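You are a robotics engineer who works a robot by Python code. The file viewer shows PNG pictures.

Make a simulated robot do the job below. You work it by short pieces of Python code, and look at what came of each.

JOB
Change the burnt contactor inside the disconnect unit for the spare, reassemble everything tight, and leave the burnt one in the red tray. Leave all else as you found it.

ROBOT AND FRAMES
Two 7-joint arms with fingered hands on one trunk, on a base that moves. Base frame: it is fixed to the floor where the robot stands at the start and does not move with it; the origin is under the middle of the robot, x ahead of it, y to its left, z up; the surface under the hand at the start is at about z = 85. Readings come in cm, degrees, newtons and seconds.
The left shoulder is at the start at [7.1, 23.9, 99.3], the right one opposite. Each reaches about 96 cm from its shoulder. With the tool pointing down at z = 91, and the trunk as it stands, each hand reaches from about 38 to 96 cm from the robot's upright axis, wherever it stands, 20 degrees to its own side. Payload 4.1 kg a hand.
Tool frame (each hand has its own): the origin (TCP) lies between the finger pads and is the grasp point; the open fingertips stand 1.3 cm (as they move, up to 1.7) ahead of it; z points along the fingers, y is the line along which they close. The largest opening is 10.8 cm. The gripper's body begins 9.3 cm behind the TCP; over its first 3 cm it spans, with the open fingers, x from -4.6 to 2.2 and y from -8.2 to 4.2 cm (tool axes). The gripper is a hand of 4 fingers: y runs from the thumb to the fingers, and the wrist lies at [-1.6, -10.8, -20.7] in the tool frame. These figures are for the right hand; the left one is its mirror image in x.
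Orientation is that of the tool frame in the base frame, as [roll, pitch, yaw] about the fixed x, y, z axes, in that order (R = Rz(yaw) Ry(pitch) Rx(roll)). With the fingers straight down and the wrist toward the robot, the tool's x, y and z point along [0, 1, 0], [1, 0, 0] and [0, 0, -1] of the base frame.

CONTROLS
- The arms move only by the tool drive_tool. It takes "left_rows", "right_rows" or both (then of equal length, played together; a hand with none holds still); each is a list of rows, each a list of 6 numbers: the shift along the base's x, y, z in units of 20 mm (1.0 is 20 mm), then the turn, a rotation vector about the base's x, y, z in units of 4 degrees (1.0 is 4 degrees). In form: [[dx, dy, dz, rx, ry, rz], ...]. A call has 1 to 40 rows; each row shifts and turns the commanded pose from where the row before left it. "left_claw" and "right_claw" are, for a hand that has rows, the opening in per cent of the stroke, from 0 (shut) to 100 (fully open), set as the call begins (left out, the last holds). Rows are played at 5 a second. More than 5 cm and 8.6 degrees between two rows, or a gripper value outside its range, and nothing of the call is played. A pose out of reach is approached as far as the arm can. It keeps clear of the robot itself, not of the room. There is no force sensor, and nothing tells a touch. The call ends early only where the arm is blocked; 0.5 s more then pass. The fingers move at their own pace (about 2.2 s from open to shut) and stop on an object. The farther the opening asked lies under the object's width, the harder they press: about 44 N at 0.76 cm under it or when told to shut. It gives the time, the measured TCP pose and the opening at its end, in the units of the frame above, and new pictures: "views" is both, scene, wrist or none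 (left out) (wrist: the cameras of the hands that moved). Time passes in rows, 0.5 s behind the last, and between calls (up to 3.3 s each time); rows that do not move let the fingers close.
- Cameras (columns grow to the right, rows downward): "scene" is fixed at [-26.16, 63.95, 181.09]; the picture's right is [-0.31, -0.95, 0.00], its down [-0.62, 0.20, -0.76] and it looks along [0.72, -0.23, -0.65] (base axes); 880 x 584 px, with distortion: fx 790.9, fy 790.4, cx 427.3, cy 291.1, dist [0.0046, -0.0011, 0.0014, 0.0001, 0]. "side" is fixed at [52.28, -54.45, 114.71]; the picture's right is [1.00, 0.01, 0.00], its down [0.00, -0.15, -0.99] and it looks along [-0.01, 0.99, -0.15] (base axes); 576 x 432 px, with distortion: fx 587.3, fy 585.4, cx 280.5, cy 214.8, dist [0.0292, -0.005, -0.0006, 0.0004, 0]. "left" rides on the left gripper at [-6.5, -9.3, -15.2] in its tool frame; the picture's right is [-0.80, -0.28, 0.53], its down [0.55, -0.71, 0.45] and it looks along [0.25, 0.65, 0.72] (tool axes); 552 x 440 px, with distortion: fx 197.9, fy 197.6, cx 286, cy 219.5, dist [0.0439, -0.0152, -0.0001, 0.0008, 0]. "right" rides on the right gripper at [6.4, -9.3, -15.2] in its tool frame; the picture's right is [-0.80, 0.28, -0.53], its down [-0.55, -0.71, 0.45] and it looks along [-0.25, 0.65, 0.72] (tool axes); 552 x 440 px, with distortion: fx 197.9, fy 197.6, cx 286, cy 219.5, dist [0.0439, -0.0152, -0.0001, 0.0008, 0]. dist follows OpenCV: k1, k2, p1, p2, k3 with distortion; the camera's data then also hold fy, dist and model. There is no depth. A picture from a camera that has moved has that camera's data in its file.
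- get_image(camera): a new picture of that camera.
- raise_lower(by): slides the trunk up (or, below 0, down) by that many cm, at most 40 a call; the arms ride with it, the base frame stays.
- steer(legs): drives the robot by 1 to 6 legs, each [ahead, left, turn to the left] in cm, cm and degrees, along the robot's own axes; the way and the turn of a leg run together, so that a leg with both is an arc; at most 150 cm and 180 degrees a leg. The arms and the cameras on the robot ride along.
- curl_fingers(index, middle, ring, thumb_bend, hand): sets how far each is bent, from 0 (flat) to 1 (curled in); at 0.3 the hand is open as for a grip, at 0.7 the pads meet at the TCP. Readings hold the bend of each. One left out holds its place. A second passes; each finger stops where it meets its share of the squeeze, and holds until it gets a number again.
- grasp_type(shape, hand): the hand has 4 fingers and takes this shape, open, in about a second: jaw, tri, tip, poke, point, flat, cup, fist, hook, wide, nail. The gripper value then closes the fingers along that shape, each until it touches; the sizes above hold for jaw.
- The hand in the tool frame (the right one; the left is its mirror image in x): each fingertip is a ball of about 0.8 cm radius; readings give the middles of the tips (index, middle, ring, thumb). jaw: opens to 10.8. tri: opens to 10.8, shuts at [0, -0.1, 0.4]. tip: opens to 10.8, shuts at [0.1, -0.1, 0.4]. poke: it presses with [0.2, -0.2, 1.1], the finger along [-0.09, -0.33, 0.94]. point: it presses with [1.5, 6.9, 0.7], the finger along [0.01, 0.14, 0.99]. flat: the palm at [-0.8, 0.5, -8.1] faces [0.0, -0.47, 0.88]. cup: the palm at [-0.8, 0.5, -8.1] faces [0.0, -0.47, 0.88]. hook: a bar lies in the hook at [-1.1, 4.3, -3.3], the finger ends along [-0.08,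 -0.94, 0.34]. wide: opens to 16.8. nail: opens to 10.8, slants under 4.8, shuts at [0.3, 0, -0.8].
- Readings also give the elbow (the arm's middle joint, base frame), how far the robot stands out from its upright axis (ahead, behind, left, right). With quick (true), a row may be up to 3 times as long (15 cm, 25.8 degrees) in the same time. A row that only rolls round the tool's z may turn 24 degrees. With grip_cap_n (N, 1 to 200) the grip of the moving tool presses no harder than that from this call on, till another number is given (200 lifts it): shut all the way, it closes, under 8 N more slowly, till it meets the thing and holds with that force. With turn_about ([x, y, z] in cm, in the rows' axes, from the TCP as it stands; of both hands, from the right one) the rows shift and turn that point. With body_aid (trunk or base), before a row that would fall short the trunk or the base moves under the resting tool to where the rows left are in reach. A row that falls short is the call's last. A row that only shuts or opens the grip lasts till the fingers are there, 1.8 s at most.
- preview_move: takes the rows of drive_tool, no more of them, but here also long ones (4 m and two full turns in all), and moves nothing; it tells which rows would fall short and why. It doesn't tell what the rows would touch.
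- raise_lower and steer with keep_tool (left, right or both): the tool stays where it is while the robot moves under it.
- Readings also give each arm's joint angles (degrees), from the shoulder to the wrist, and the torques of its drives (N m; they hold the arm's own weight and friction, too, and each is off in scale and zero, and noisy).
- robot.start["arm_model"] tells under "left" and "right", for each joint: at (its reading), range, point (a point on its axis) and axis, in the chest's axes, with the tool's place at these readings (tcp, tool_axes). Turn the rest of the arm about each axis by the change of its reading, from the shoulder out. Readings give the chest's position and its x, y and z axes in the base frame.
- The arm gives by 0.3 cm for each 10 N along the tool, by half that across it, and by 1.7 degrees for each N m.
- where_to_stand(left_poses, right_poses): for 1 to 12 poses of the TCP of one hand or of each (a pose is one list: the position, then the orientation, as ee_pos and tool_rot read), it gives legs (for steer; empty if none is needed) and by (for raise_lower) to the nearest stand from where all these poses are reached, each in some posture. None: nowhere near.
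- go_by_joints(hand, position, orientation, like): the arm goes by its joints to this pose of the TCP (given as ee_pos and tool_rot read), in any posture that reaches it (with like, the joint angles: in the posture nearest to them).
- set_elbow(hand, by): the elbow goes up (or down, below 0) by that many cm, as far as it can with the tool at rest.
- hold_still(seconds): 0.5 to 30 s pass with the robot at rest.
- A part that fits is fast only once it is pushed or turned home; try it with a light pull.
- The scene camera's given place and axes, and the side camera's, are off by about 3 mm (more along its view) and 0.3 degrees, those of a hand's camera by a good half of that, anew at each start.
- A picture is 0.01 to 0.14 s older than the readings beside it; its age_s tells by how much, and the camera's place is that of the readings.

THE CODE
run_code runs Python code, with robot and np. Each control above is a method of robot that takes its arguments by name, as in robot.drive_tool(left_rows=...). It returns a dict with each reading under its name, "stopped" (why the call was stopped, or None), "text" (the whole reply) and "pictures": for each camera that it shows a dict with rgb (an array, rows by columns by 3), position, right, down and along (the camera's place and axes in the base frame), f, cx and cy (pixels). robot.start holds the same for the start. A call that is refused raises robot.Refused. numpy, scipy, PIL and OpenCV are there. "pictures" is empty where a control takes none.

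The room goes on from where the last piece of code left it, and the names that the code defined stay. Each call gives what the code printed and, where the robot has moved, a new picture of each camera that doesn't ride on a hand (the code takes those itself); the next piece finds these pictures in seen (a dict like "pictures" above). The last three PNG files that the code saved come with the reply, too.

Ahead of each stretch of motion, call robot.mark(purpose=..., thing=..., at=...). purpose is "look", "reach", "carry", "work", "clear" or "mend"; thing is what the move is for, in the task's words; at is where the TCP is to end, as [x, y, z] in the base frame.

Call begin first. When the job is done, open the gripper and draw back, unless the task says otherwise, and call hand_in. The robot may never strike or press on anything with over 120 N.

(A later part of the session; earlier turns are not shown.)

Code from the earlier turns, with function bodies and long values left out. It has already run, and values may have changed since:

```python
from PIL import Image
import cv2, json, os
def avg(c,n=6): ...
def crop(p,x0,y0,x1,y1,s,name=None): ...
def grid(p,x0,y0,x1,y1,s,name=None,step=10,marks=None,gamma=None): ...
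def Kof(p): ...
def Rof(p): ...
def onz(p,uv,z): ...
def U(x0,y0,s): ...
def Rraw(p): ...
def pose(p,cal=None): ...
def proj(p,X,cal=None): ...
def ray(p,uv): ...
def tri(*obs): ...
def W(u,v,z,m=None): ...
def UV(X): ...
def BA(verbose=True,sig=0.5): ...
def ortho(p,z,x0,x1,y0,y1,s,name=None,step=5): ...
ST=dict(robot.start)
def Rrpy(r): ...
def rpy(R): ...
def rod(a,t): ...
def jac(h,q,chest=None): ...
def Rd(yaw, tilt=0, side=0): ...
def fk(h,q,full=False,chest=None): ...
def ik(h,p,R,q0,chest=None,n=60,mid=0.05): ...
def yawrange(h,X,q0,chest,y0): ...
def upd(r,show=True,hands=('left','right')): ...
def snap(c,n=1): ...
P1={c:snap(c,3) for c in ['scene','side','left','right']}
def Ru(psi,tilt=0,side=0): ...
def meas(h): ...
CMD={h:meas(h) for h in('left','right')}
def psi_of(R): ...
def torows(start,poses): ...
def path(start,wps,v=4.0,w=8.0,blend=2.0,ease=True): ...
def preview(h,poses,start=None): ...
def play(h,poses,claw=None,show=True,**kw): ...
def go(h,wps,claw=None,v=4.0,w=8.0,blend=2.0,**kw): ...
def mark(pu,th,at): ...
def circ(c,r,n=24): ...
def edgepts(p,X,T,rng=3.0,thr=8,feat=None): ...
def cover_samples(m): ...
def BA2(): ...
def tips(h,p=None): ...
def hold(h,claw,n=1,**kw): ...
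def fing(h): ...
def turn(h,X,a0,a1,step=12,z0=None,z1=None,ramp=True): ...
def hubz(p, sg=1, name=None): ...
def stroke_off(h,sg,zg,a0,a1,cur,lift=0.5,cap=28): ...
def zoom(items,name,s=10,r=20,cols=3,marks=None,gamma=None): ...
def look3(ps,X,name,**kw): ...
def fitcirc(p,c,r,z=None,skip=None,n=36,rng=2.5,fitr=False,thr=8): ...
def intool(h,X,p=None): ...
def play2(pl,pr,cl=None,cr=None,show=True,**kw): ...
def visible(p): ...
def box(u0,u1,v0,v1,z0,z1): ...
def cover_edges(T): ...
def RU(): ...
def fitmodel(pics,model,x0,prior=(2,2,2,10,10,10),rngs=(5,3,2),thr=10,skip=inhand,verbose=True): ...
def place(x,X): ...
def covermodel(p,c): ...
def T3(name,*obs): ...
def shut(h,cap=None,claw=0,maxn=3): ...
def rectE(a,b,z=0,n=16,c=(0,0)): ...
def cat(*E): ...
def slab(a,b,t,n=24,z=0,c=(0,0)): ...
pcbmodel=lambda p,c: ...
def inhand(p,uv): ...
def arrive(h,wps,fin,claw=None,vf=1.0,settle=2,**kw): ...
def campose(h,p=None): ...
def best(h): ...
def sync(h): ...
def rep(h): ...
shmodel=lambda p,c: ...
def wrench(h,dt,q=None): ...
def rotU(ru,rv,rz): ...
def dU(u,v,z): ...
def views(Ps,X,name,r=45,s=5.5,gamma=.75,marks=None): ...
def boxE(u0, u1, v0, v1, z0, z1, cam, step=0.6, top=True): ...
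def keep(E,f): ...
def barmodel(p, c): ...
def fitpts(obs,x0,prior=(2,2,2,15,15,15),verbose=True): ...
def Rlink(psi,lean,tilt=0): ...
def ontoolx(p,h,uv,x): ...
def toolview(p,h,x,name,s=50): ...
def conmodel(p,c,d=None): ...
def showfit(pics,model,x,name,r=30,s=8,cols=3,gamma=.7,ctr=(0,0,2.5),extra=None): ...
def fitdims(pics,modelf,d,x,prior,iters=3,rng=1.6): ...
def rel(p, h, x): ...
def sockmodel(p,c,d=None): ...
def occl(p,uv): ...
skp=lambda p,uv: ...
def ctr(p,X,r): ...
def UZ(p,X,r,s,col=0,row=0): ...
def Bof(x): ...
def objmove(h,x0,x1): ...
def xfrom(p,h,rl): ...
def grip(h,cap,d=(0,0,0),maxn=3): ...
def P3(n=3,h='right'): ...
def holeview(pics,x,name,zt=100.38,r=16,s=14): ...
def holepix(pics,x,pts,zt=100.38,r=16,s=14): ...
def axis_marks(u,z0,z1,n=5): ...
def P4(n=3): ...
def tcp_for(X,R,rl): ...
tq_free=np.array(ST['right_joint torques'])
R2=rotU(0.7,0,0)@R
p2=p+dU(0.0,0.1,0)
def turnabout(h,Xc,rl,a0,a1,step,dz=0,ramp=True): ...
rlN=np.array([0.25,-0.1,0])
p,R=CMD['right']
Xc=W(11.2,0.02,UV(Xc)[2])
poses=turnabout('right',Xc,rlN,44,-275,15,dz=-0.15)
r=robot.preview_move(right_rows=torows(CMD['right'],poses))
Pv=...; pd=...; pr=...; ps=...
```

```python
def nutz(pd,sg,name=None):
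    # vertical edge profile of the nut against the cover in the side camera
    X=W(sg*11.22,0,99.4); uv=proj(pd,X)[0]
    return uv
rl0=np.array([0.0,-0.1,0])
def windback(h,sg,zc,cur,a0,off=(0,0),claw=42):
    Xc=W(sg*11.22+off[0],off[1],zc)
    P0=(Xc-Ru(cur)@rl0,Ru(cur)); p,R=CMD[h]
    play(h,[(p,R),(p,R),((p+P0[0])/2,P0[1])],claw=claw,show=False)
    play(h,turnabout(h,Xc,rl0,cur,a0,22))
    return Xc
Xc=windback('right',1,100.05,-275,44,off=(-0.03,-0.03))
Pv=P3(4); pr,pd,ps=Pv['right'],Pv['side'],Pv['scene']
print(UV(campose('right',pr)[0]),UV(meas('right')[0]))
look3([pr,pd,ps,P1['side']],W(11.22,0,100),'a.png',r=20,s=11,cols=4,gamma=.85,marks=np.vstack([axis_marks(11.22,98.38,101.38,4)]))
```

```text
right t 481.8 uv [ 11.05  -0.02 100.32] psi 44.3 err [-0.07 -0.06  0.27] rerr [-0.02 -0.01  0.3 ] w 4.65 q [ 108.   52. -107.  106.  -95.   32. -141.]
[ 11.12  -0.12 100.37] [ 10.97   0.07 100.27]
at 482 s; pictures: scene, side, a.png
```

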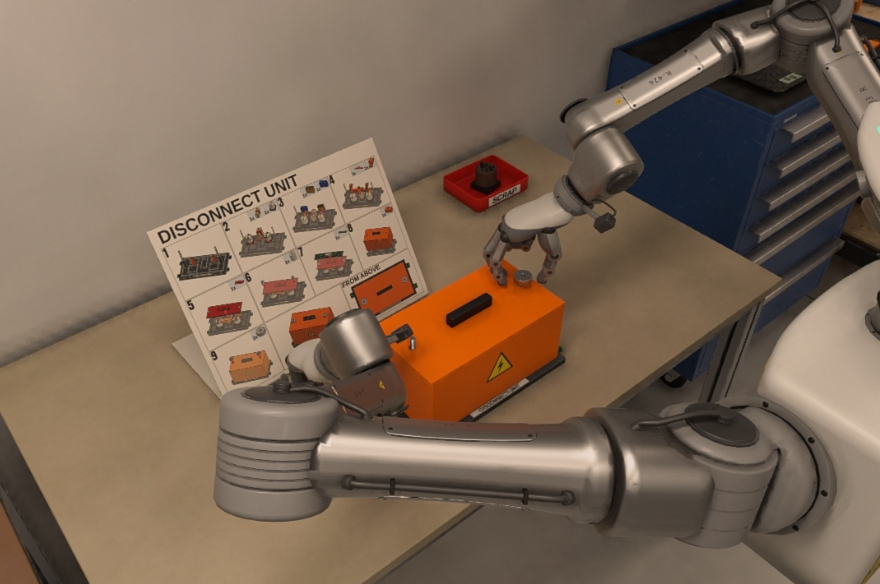

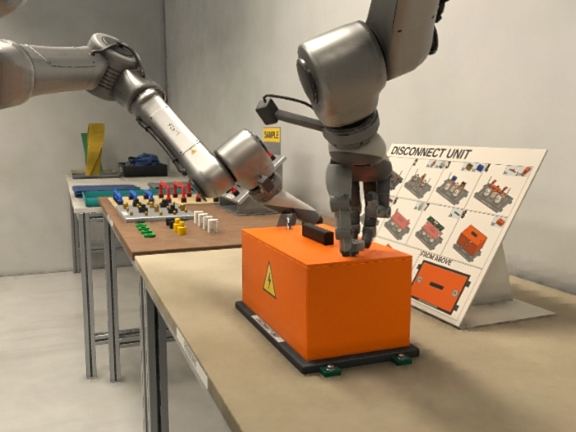

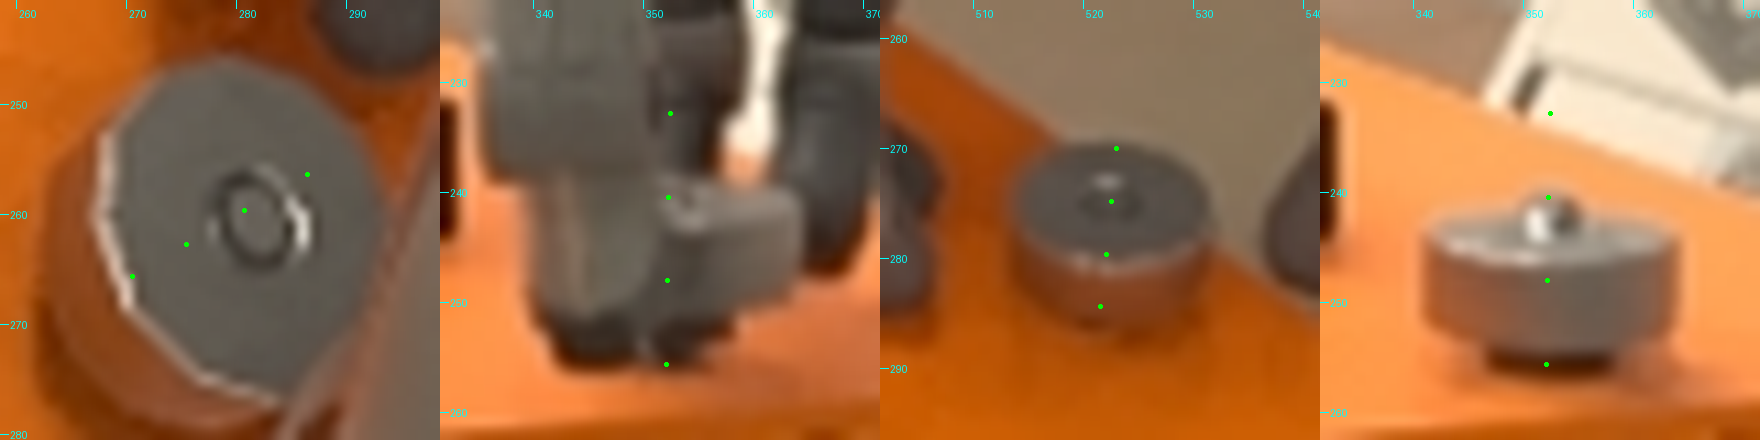

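```python
def stroke_on(h,Xc,a0,a1,cap=20,dz=-0.2,step=15,d=(0,0,0)):
    p,R=CMD[h]; Xc=np.array(Xc)+dU(*d)
    play(h,[(p+dU(*d),R)],claw=0,grip_cap_n=cap,show=False); fing(h)
    tq0=np.array(ST[h+'_joint torques'])
    play(h,turnabout(h,Xc,rl0,a0,a1,step,dz=dz)); fing(h)
    return Xc+np.array([0,0,dz])
Xc=stroke_on('right',Xc,44,-275,d=(0.05,0.03,0))
Pv=P3(4); pr,pd,ps=Pv['right'],Pv['side'],Pv['scene']
look3([pr,pd,ps,P1['side']],W(11.22,0,100),'a.png',r=20,s=11,cols=4,gamma=.85,marks=np.vstack([axis_marks(11.22,98.38,101.38,4)]))
```

```text
tips [[1.05, 1.59, 0.42], [-0.96, 1.66, 0.49], [-2.63, -0.82, -6.57], [-0.12, -2.06, 0.29]] bend [0.64, 0.64, 0.99, 0.6] tq [20.64, 4.71, 9.5, -3.43, 0.22, -0.41, -0.18]
right t 488.8 uv [ 11.05  -0.05 100.3 ] psi 85.3 err [-0.09 -0.06  0.45] rerr [0.05 0.29 0.3 ] w 1.87 q [ 106.   52. -117.   98.  -28.   29.  118.]
 tips [[1.01, 1.47, 0.4], [-1.08, 1.5, 0.36], [-2.64, -0.45, -7.11], [-0.12, -2.07, 0.29]] bend [0.65, 0.65, 1.0, 0.6] tq [19.92, 4.62, 8.92, -2.88, 0.36, -0.18, -0.23]
at 489 s; pictures: scene, side, a.png
```

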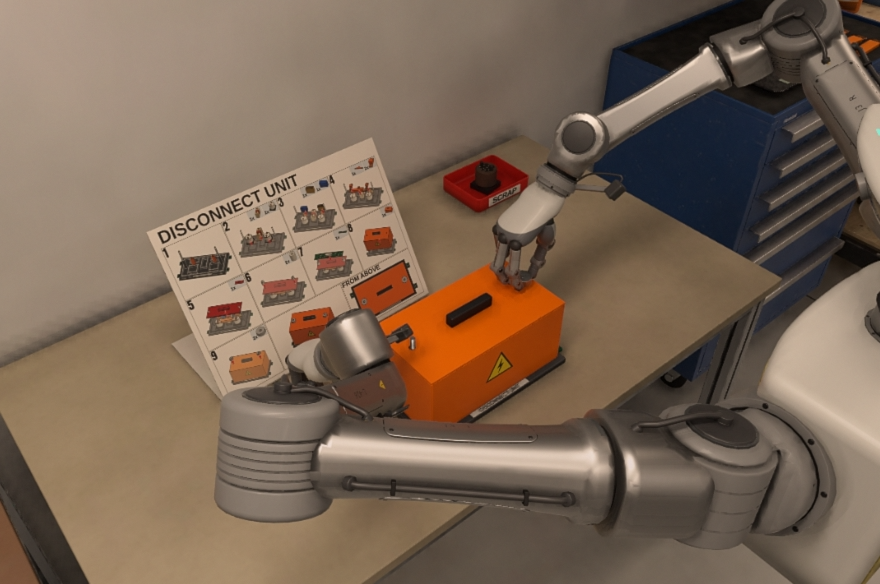

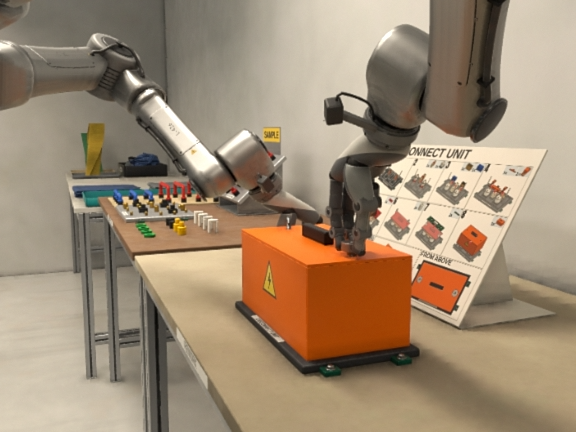

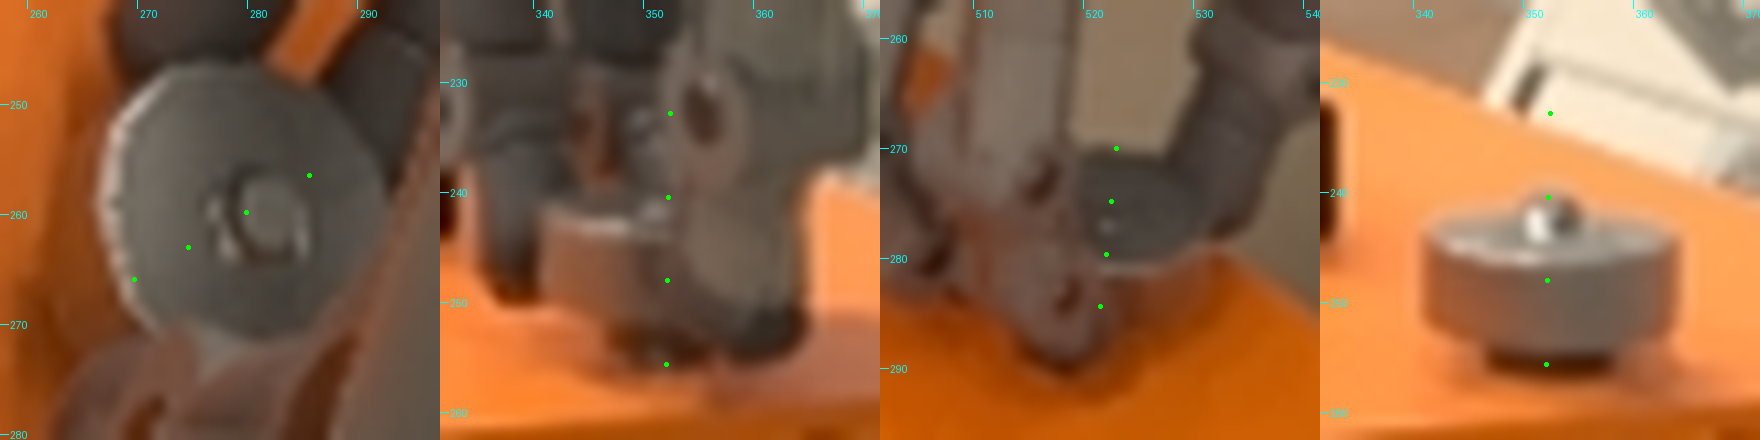

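```python
Xc=windback('right',1,99.95,-275,44,off=(0.05,0.03))
Pa=P3(4); print(UV(campose('right',Pa['right'])[0]),UV(meas('right')[0]))
Xc=stroke_on('right',Xc,44,-275,dz=-0.17)
Pv=P3(4); pr,pd,ps=Pv['right'],Pv['side'],Pv['scene']
look3([Pa['right'],Pa['side'],Pa['scene'],P1['scene'],pr,pd,ps,P1['side']],W(11.22,0,100),'a.png',r=20,s=11,cols=4,gamma=.85,marks=np.vstack([axis_marks(11.22,98.38,101.38,4)]))
```

```text
right t 494.2 uv [ 11.19   0.06 100.15] psi 44.6 err [-0.02 -0.04  0.2 ] rerr [-0.34  0.21  0.57] w 4.65 q [ 109.   52. -108.  106.  -94.   31. -142.]
[ 11.17  -0.01 100.28] [ 11.2    0.12 100.02]
 tips [[1.06, 1.52, 0.44], [-0.87, 1.61, 0.42], [-2.75, -0.66, -6.47], [-0.09, -2.02, 0.29]] bend [0.64, 0.64, 0.99, 0.6] tq [20.14, 4.88, 8.6, -2.69, 0.29, -0.03, -0.13]
right t 501.2 uv [ 11.12   0.02 100.03] psi 85.0 err [-0.05 -0.02  0.25] rerr [-0.08  0.57  0.01] w 1.92 q [ 105.   51. -117.   98.  -29.   29.  119.]
 tips [[1.11, 1.56, 0.39], [-1.0, 1.48, 0.41], [-2.8, -0.46, -7.12], [-0.1, -2.02, 0.14]] bend [0.64, 0.65, 1.0, 0.59] tq [20.14, 4.27, 8.26, -2.13, 0.3, 0.37, -0.14]
at 501 s; pictures: scene, side, a.png
```

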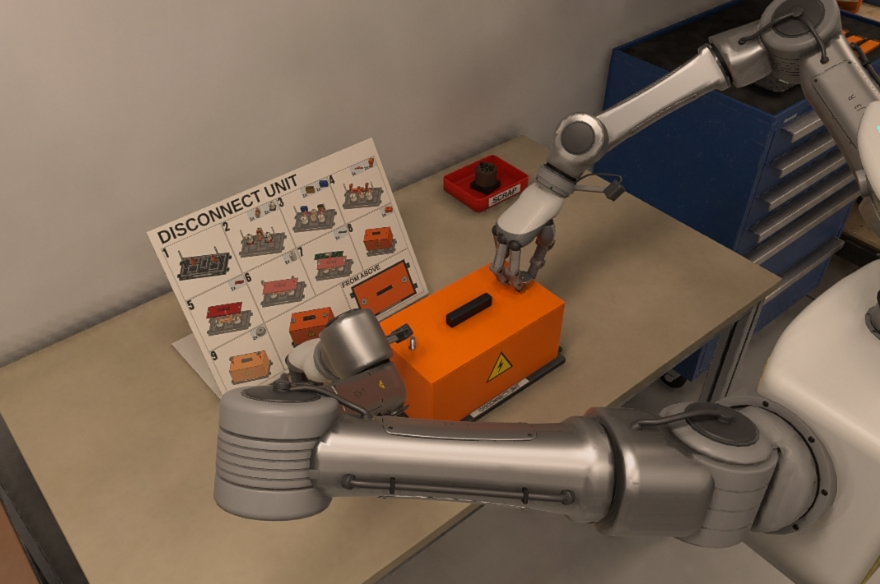

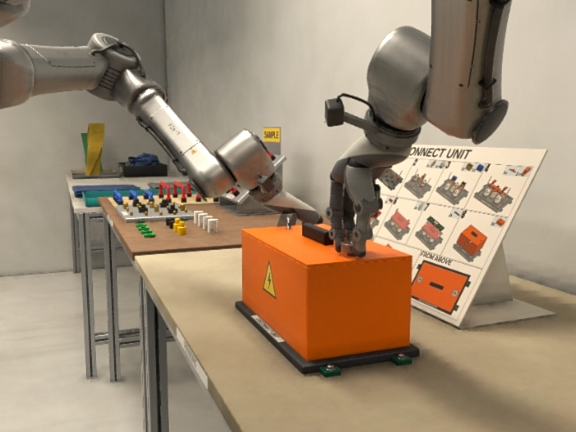

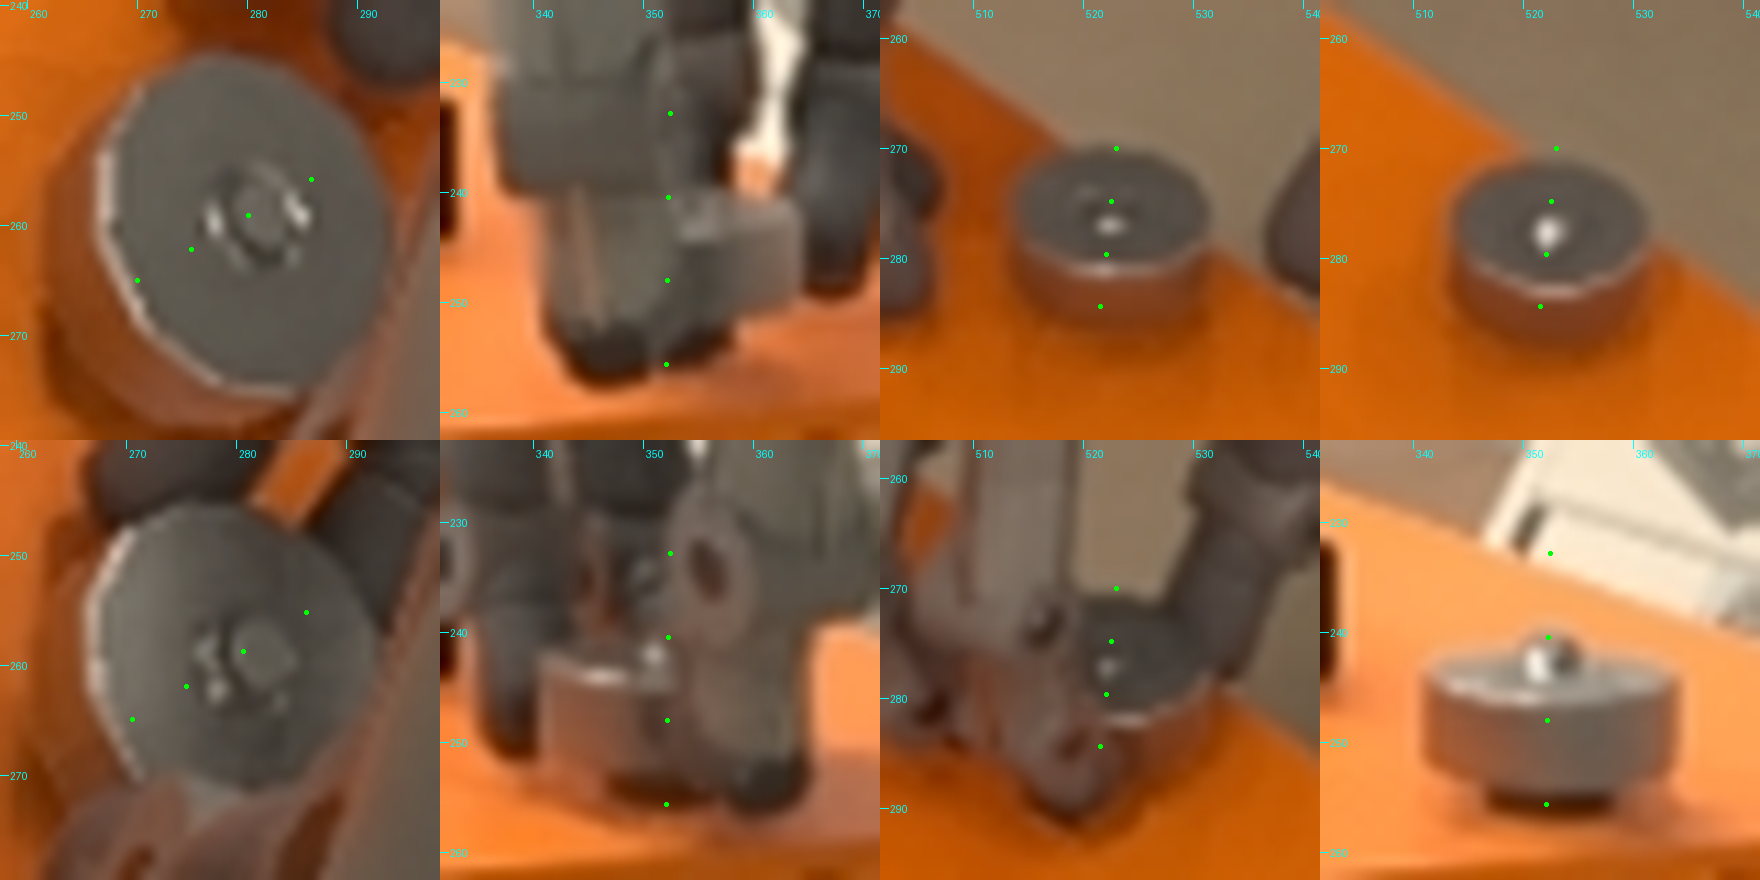

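```python
Xc=windback('right',1,99.88,-275,44,off=(0.05,0.03))
Pa=P3(4); print(UV(campose('right',Pa['right'])[0]),UV(meas('right')[0]))
Xc=stroke_on('right',Xc,44,-275,dz=-0.12)
Pv=P3(4); pr,pd,ps=Pv['right'],Pv['side'],Pv['scene']
look3([Pa['right'],Pa['side'],Pa['scene'],P1['scene'],pr,pd,ps,P1['side']],W(11.22,0,100),'a.png',r=20,s=11,cols=4,gamma=.85,marks=np.vstack([axis_marks(11.22,98.38,101.38,4)]))
```

```text
right t 506.9 uv [ 11.25  -0.02 100.11] psi 44.5 err [ 0.05 -0.12  0.23] rerr [0.22 0.13 0.47] w 4.45 q [ 109.   52. -108.  106.  -95.   30. -141.]
[ 11.21  -0.   100.11] [ 11.29  -0.03 100.1 ]
 tips [[0.93, 1.65, 0.54], [-0.96, 1.67, 0.44], [-2.72, -0.76, -6.53], [-0.13, -2.01, 0.32]] bend [0.62, 0.63, 0.99, 0.61] tq [19.85, 5.15, 8.82, -2.94, 0.11, -0.2, -0.19]
right t 513.7 uv [11.21  0.01 99.95] psi 85.2 err [ 0.04 -0.03  0.19] rerr [-0.07  0.82  0.19] w 1.78 q [ 106.   51. -118.   98.  -27.   29.  118.]
 tips [[1.06, 1.6, 0.48], [-0.95, 1.53, 0.46], [-2.82, -0.41, -7.16], [-0.13, -2.01, 0.32]] bend [0.63, 0.64, 1.0, 0.61] tq [19.01, 4.34, 7.78, -1.15, 0.31, 1.06, -0.07]
at 514 s; pictures: scene, side, a.png
```

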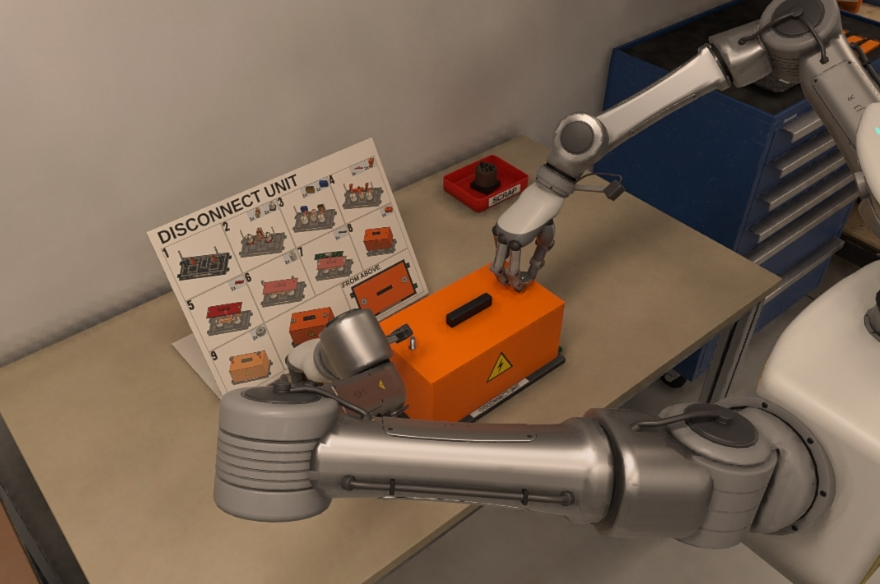

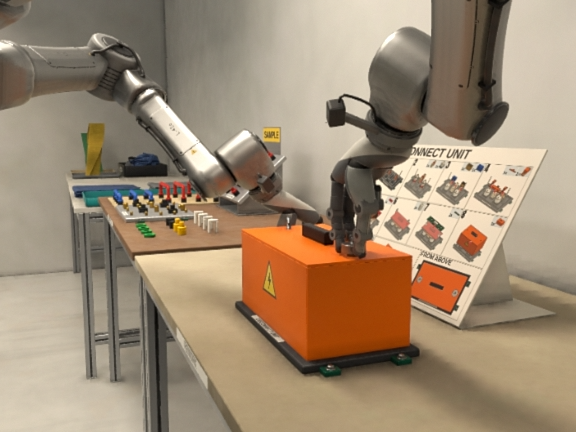

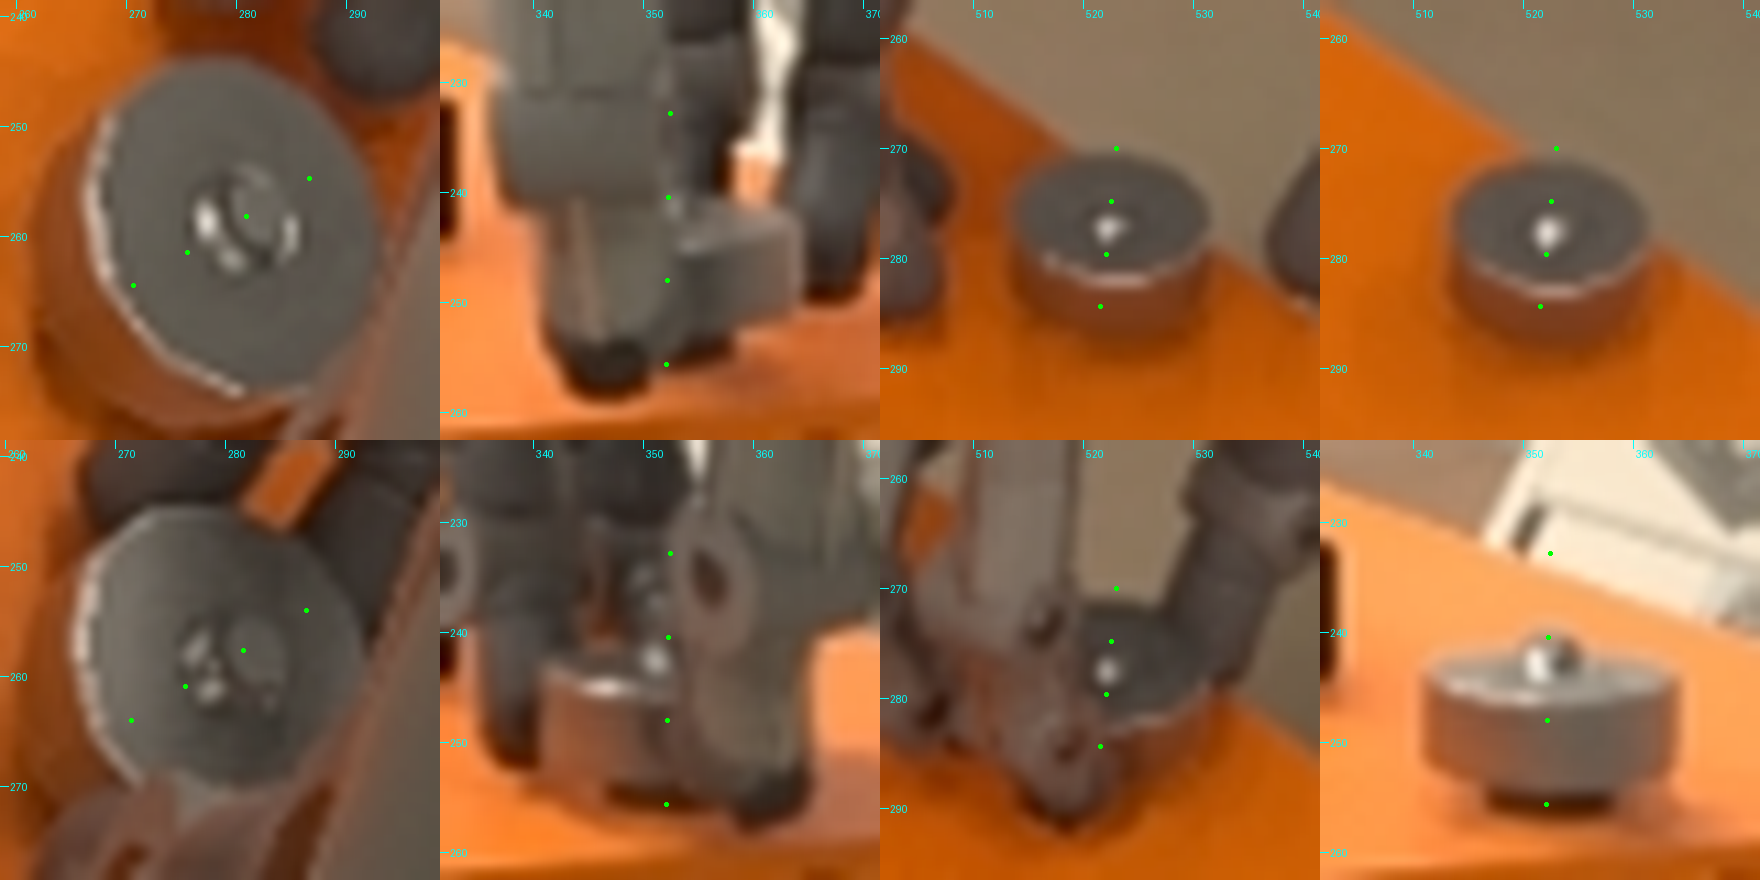

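```python
Xc=windback('right',1,99.85,-275,44,off=(0.03,0.05))
Pa=P3(4); print(UV(campose('right',Pa['right'])[0]),UV(meas('right')[0]))
Xc=stroke_on('right',Xc,44,-130,cap=200,dz=-0.04)
Pv=P3(4); pr,pd,ps=Pv['right'],Pv['side'],Pv['scene']
look3([Pa['right'],Pa['side'],Pa['scene'],P1['scene'],pr,pd,ps,P1['side']],W(11.22,0,100),'a.png',r=20,s=11,cols=4,gamma=.85,marks=np.vstack([axis_marks(11.22,98.38,101.38,4)]))
```

```text
right t 519.6 uv [11.26 -0.03 99.87] psi 44.6 err [ 0.08 -0.16  0.02] rerr [-0.12  0.15  0.56] w 4.63 q [ 109.   52. -108.  106.  -95.   31. -141.]
[11.21 -0.11 99.9 ] [11.32  0.05 99.84]
 tips [[1.04, 1.79, 0.35], [-0.93, 1.81, 0.39], [-2.67, -0.72, -6.63], [0.06, -1.74, 0.24]] bend [0.63, 0.63, 0.99, 0.62] tq [21.14, 4.91, 9.48, -3.46, 0.19, -0.62, -0.13]
right t 524.6 uv [10.68  0.2  99.87] psi -129.4 err [-0.65  0.21  0.06] rerr [-0.25 -0.52  0.58] w 1.43 q [ 106.   22. -108.   64.  -56.  105.    3.]
 tips [[0.14, 2.28, 0.39], [-1.15, -0.84, -0.97], [-2.7, -0.45, -7.06], [-0.01, -1.45, 0.1]] bend [0.59, 0.77, 1.0, 0.62] tq [21.12, 13.31, 2.09, -2.04, -0.24, 6.01, 0.17]
at 525 s; pictures: scene, side, a.png
```

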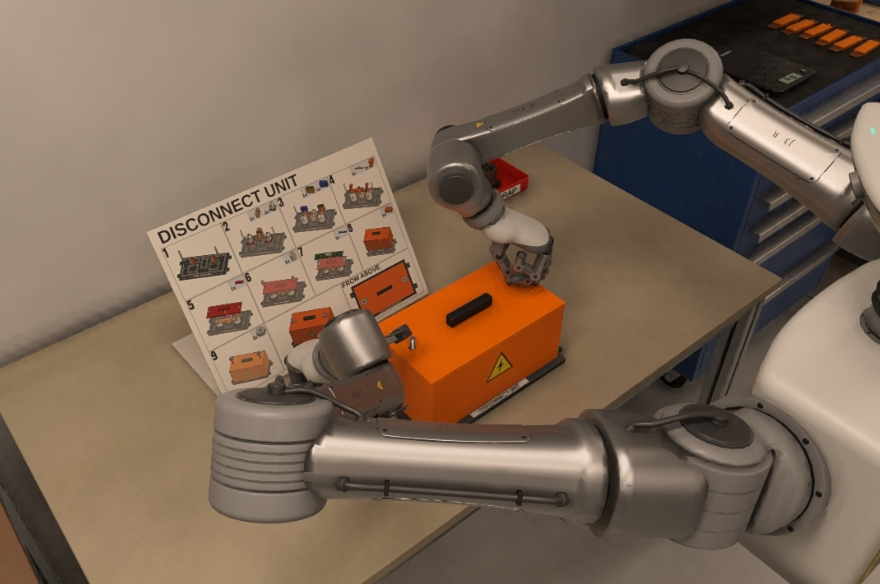

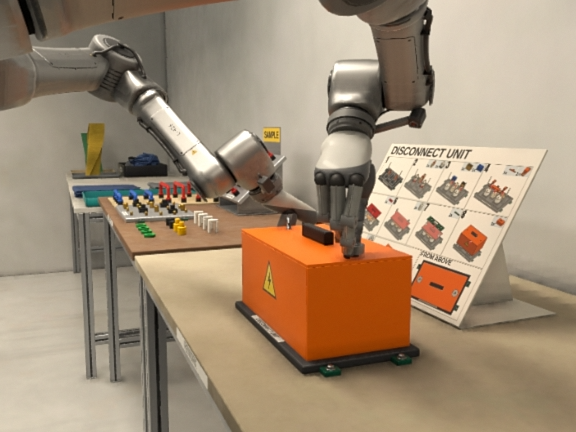

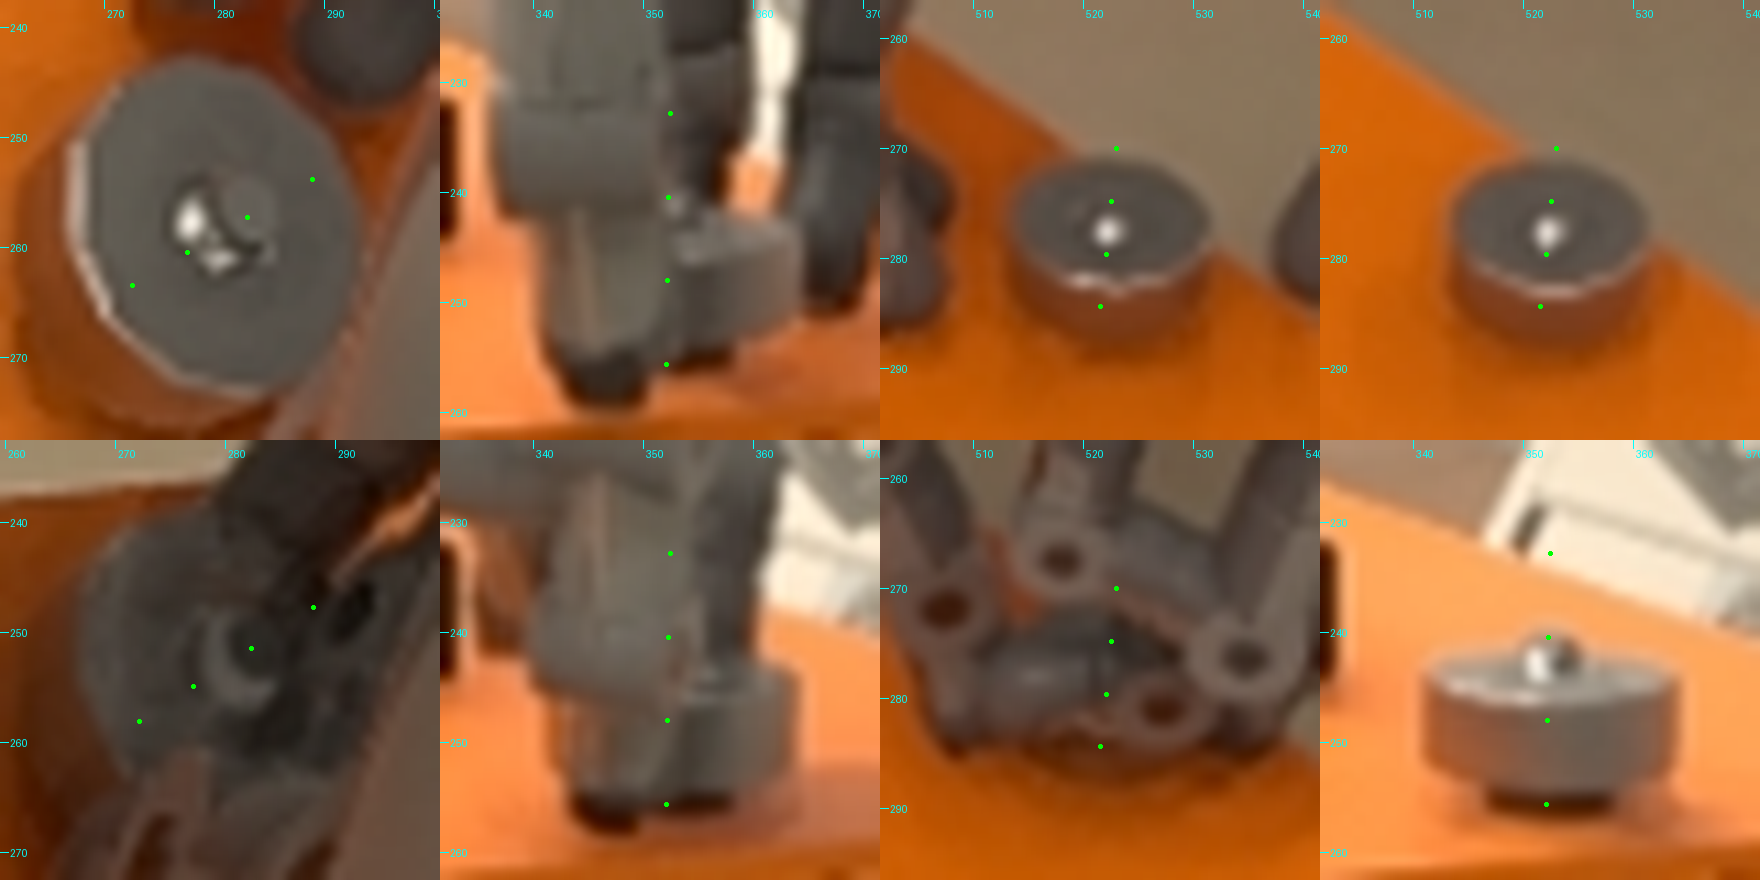

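```python
mark('mend','right thumb nut',W(11.22,0,100.0))
hold('right',42,n=5); fing('right')
Pv=P3(4); pr,pd,ps=Pv['right'],Pv['side'],Pv['scene']
print(UV(campose('right',pr)[0]),UV(meas('right')[0]))
look3([pr,pd,ps,P1['side']],W(11.22,0,100),'a.png',r=20,s=11,cols=4,gamma=.85,marks=np.vstack([axis_marks(11.22,98.38,101.38,4)]))
fitmodel([pd,ps],covermodel,[0,0,98.33,0,0,0])
```

```text
right t 527.0 uv [11.39 -0.13 99.89] psi -129.5 err [ 0.06 -0.11  0.08] rerr [-0.38 -0.21  0.46] w 4.61 q [ 106.   22. -108.   65.  -56.  105.    3.]
 tips [[0.87, 3.07, 0.44], [-0.86, 2.97, 0.52], [-2.64, -0.85, -6.06], [-0.29, -3.02, 0.35]] bend [0.52, 0.53, 0.95, 0.53] tq [23.54, 9.3, 7.22, -4.13, 0.47, 1.12, -0.18]
[11.35 -0.14 99.86] [11.44 -0.12 99.93]
fit [-0.08  0.06 98.33 -0.05  0.   -0.07]  side n105 med0.14 scene n81 med0.14
at 527 s; pictures: scene, side, a.png
```

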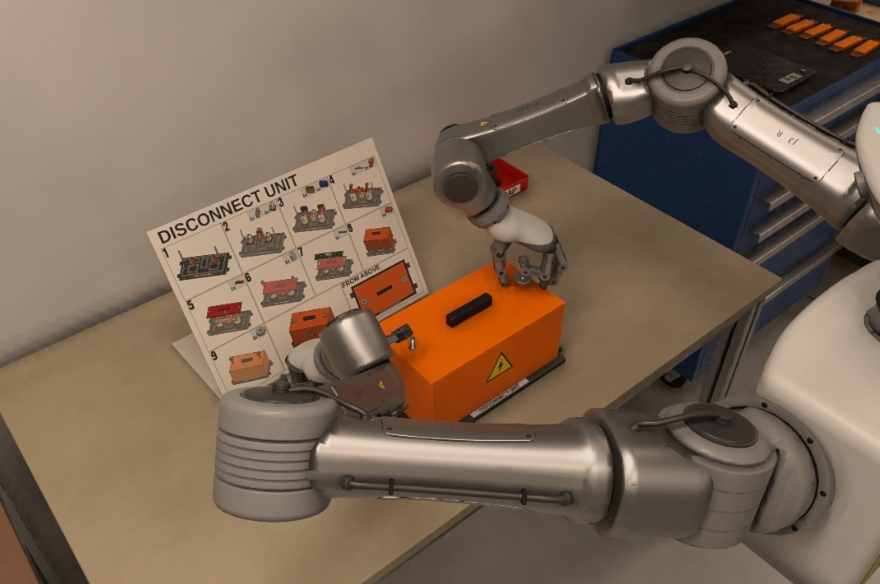

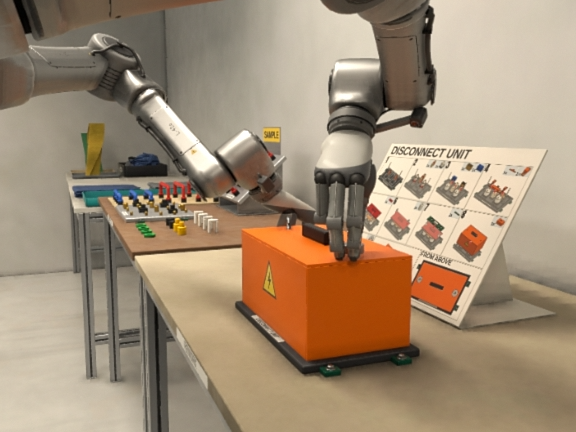

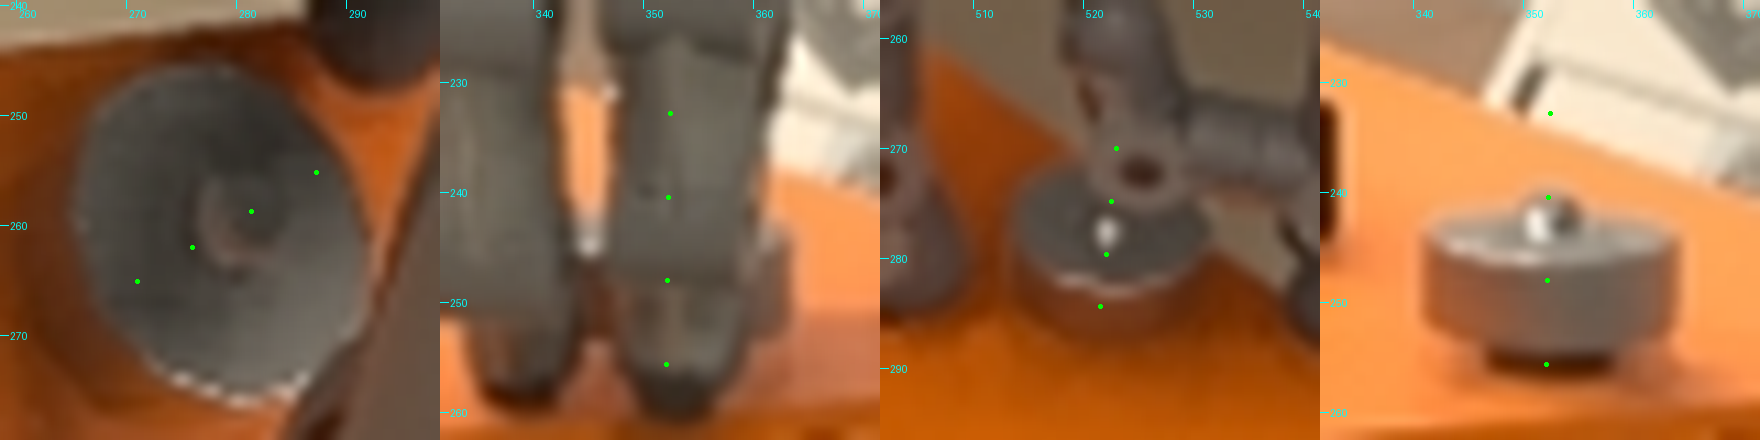

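```python
def wrench2(h,dt):
    p,R,J=jac(h,ST[h+'_joint angles']); J=J.copy(); J[:3]/=100
    sig=np.array([.8,.8,.6,.6,.2,.2,.05]); A=np.vstack([J.T/sig[:,None],np.diag([0,0,0,1/.2,1/.2,1/5])])
    w=np.linalg.lstsq(A,np.r_[np.array(dt)/sig,np.zeros(6)],rcond=None)[0]
    return (RU().T@w[:3]).round(1),(RU().T@w[3:]).round(2)
tqf=np.array(ST['right_joint torques'])
mark('work','right thumb nut',W(11.22,0,99.9))
p,R=CMD['right']; p2=p+dU(-0.1,0.08,0); Xc=p2+R@rl0
play('right',[(p2,R)],claw=0,grip_cap_n=200); fing('right')
print(wrench2('right',np.array(ST['right_joint torques'])-tqf))
seq=[snap('right',4)]; seqs=[snap('scene',4)]
play('right',turnabout('right',Xc,rl0,-130,-144,5)); fing('right')
print(wrench2('right',np.array(ST['right_joint torques'])-tqf))
seq.append(snap('right',4)); seqs.append(snap('scene',4))
look3(seq+seqs,W(11.22,0,100),'a.png',r=22,s=10,cols=4,gamma=.6)
```

```text
right t 527.6 uv [ 11.23  -0.02 100.03] psi -129.6 err [ 0.   -0.08  0.22] rerr [-0.38 -0.2   0.43] w 3.41 q [ 106.   22. -108.   64.  -56.  105.    2.]
 tips [[0.89, 2.49, 0.39], [-0.86, 2.29, 0.46], [-2.64, -0.85, -6.06], [-0.23, -2.51, 0.33]] bend [0.57, 0.58, 0.95, 0.57] tq [23.48, 8.9, 7.37, -4.26, 0.44, 1.06, -0.11]
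(array([-0.4,  0.1, -0.2]), array([ 0.02, -0.05, -0.06]))
right t 529.1 uv [10.98 -0.24 99.91] psi -143.6 err [-0.23 -0.29  0.1 ] rerr [-0.57 -0.15  0.37] w 1.32 q [ 105.   22. -109.   62.  -50.  105.   13.]
 tips [[1.47, 1.66, 0.44], [-0.93, 1.34, 0.34], [-2.73, -0.57, -6.9], [-0.09, -1.8, 0.27]] bend [0.63, 0.67, 1.0, 0.61] tq [23.56, 11.64, 5.57, -5.71, -0.66, 1.53, 0.01]
(array([4.4, 3.3, 0.7]), array([-0.04, -0.  ,  0.01]))
at 529 s; pictures: scene, side, a.png
```

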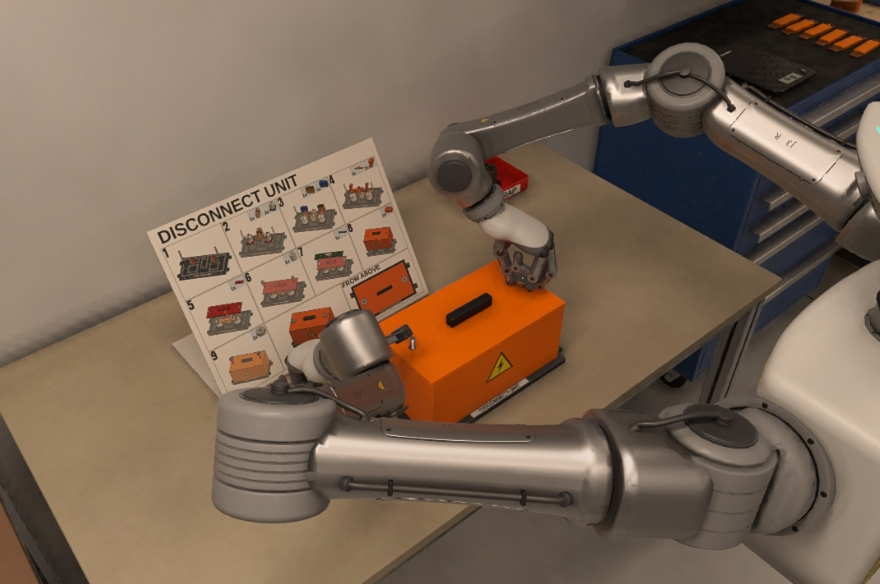

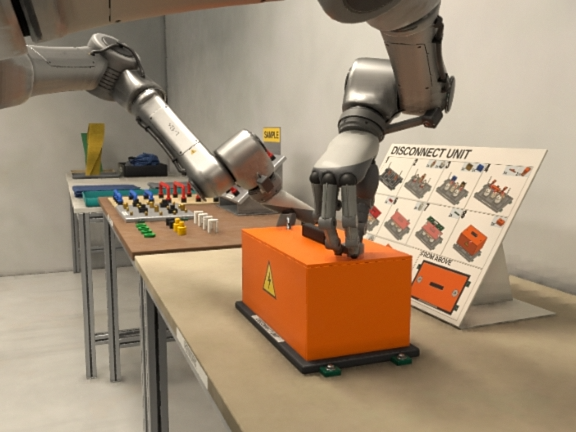

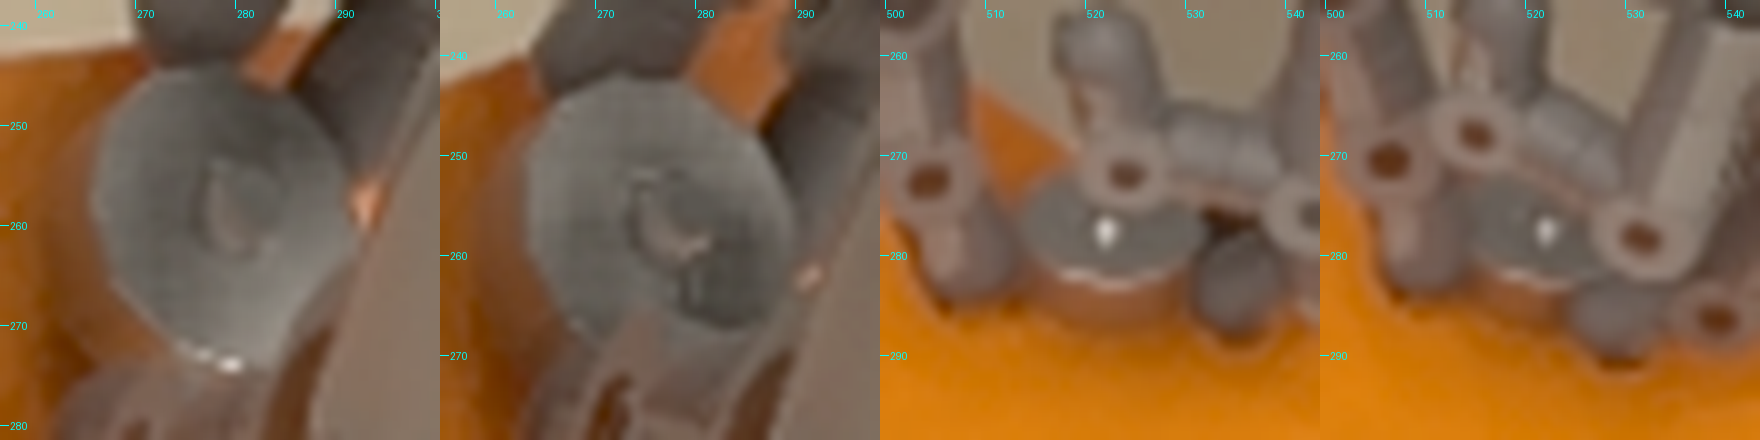

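```python
tq1=np.array(ST['right_joint torques'])
def unwrap(p,C,z=99.88,r0=0.2,r1=2.2,n=360):
    C=np.array([C[0],C[1],z]); a=np.radians(np.arange(n)*360/n); rr=np.linspace(r1,r0,100)
    X=C+rr[:,None,None]*(np.cos(a)[None,:,None]*dU(1,0,0)+np.sin(a)[None,:,None]*dU(0,1,0))
    uv=proj(p,X.reshape(-1,3)).reshape(100,n,2).astype(np.float32)
    return cv2.remap(p['rgb'],uv[...,0],uv[...,1],cv2.INTER_CUBIC)
def topview(p,C,z=99.88,r=2.4,n=400,gamma=.6):
    g=np.linspace(-r,r,n); C=np.array([C[0],C[1],z])
    X=C+g[None,:,None]*dU(1,0,0)-g[:,None,None]*dU(0,1,0)
    uv=proj(p,X.reshape(-1,3)).reshape(n,n,2).astype(np.float32)
    im=cv2.remap(p['rgb'],uv[...,0],uv[...,1],cv2.INTER_CUBIC)
    return (255*(im/255.)**gamma).astype(np.uint8)
import cv2
play('right',turnabout('right',Xc,rl0,-144,-159,5)); fing('right')
print(wrench2('right',np.array(ST['right_joint torques'])-tqf), wrench2('right',np.array(ST['right_joint torques'])-tq1))
seq.append(snap('right',6)); seqs.append(snap('scene',6))
C=W(11.22,0,0)
Image.fromarray(np.vstack([np.hstack([topview(p,C) for p in [pr]+seq]),np.hstack([topview(p,C) for p in [ps]+seqs])])).save('a.png')
```

```text
right t 530.4 uv [11.01 -0.12 99.85] psi -158.5 err [-0.18 -0.16  0.04] rerr [-0.14  0.08  0.5 ] w 1.32 q [ 102.   24. -109.   60.  -44.  102.   24.]
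 tips [[1.12, 1.75, 0.36], [-0.93, 1.34, 0.34], [-2.72, -0.3, -7.12], [-0.15, -1.92, 0.31]] bend [0.63, 0.67, 1.0, 0.61] tq [23.61, 11.61, 4.59, -4.71, -0.7, 2.39, 0.17]
(array([7.1, 0.1, 1.2]), array([ 0.01, -0.08, -0.  ])) (array([ 2.5, -3.1,  0.6]), array([ 0.04, -0.06, -0.02]))
at 530 s; pictures: scene, side, a.png
```

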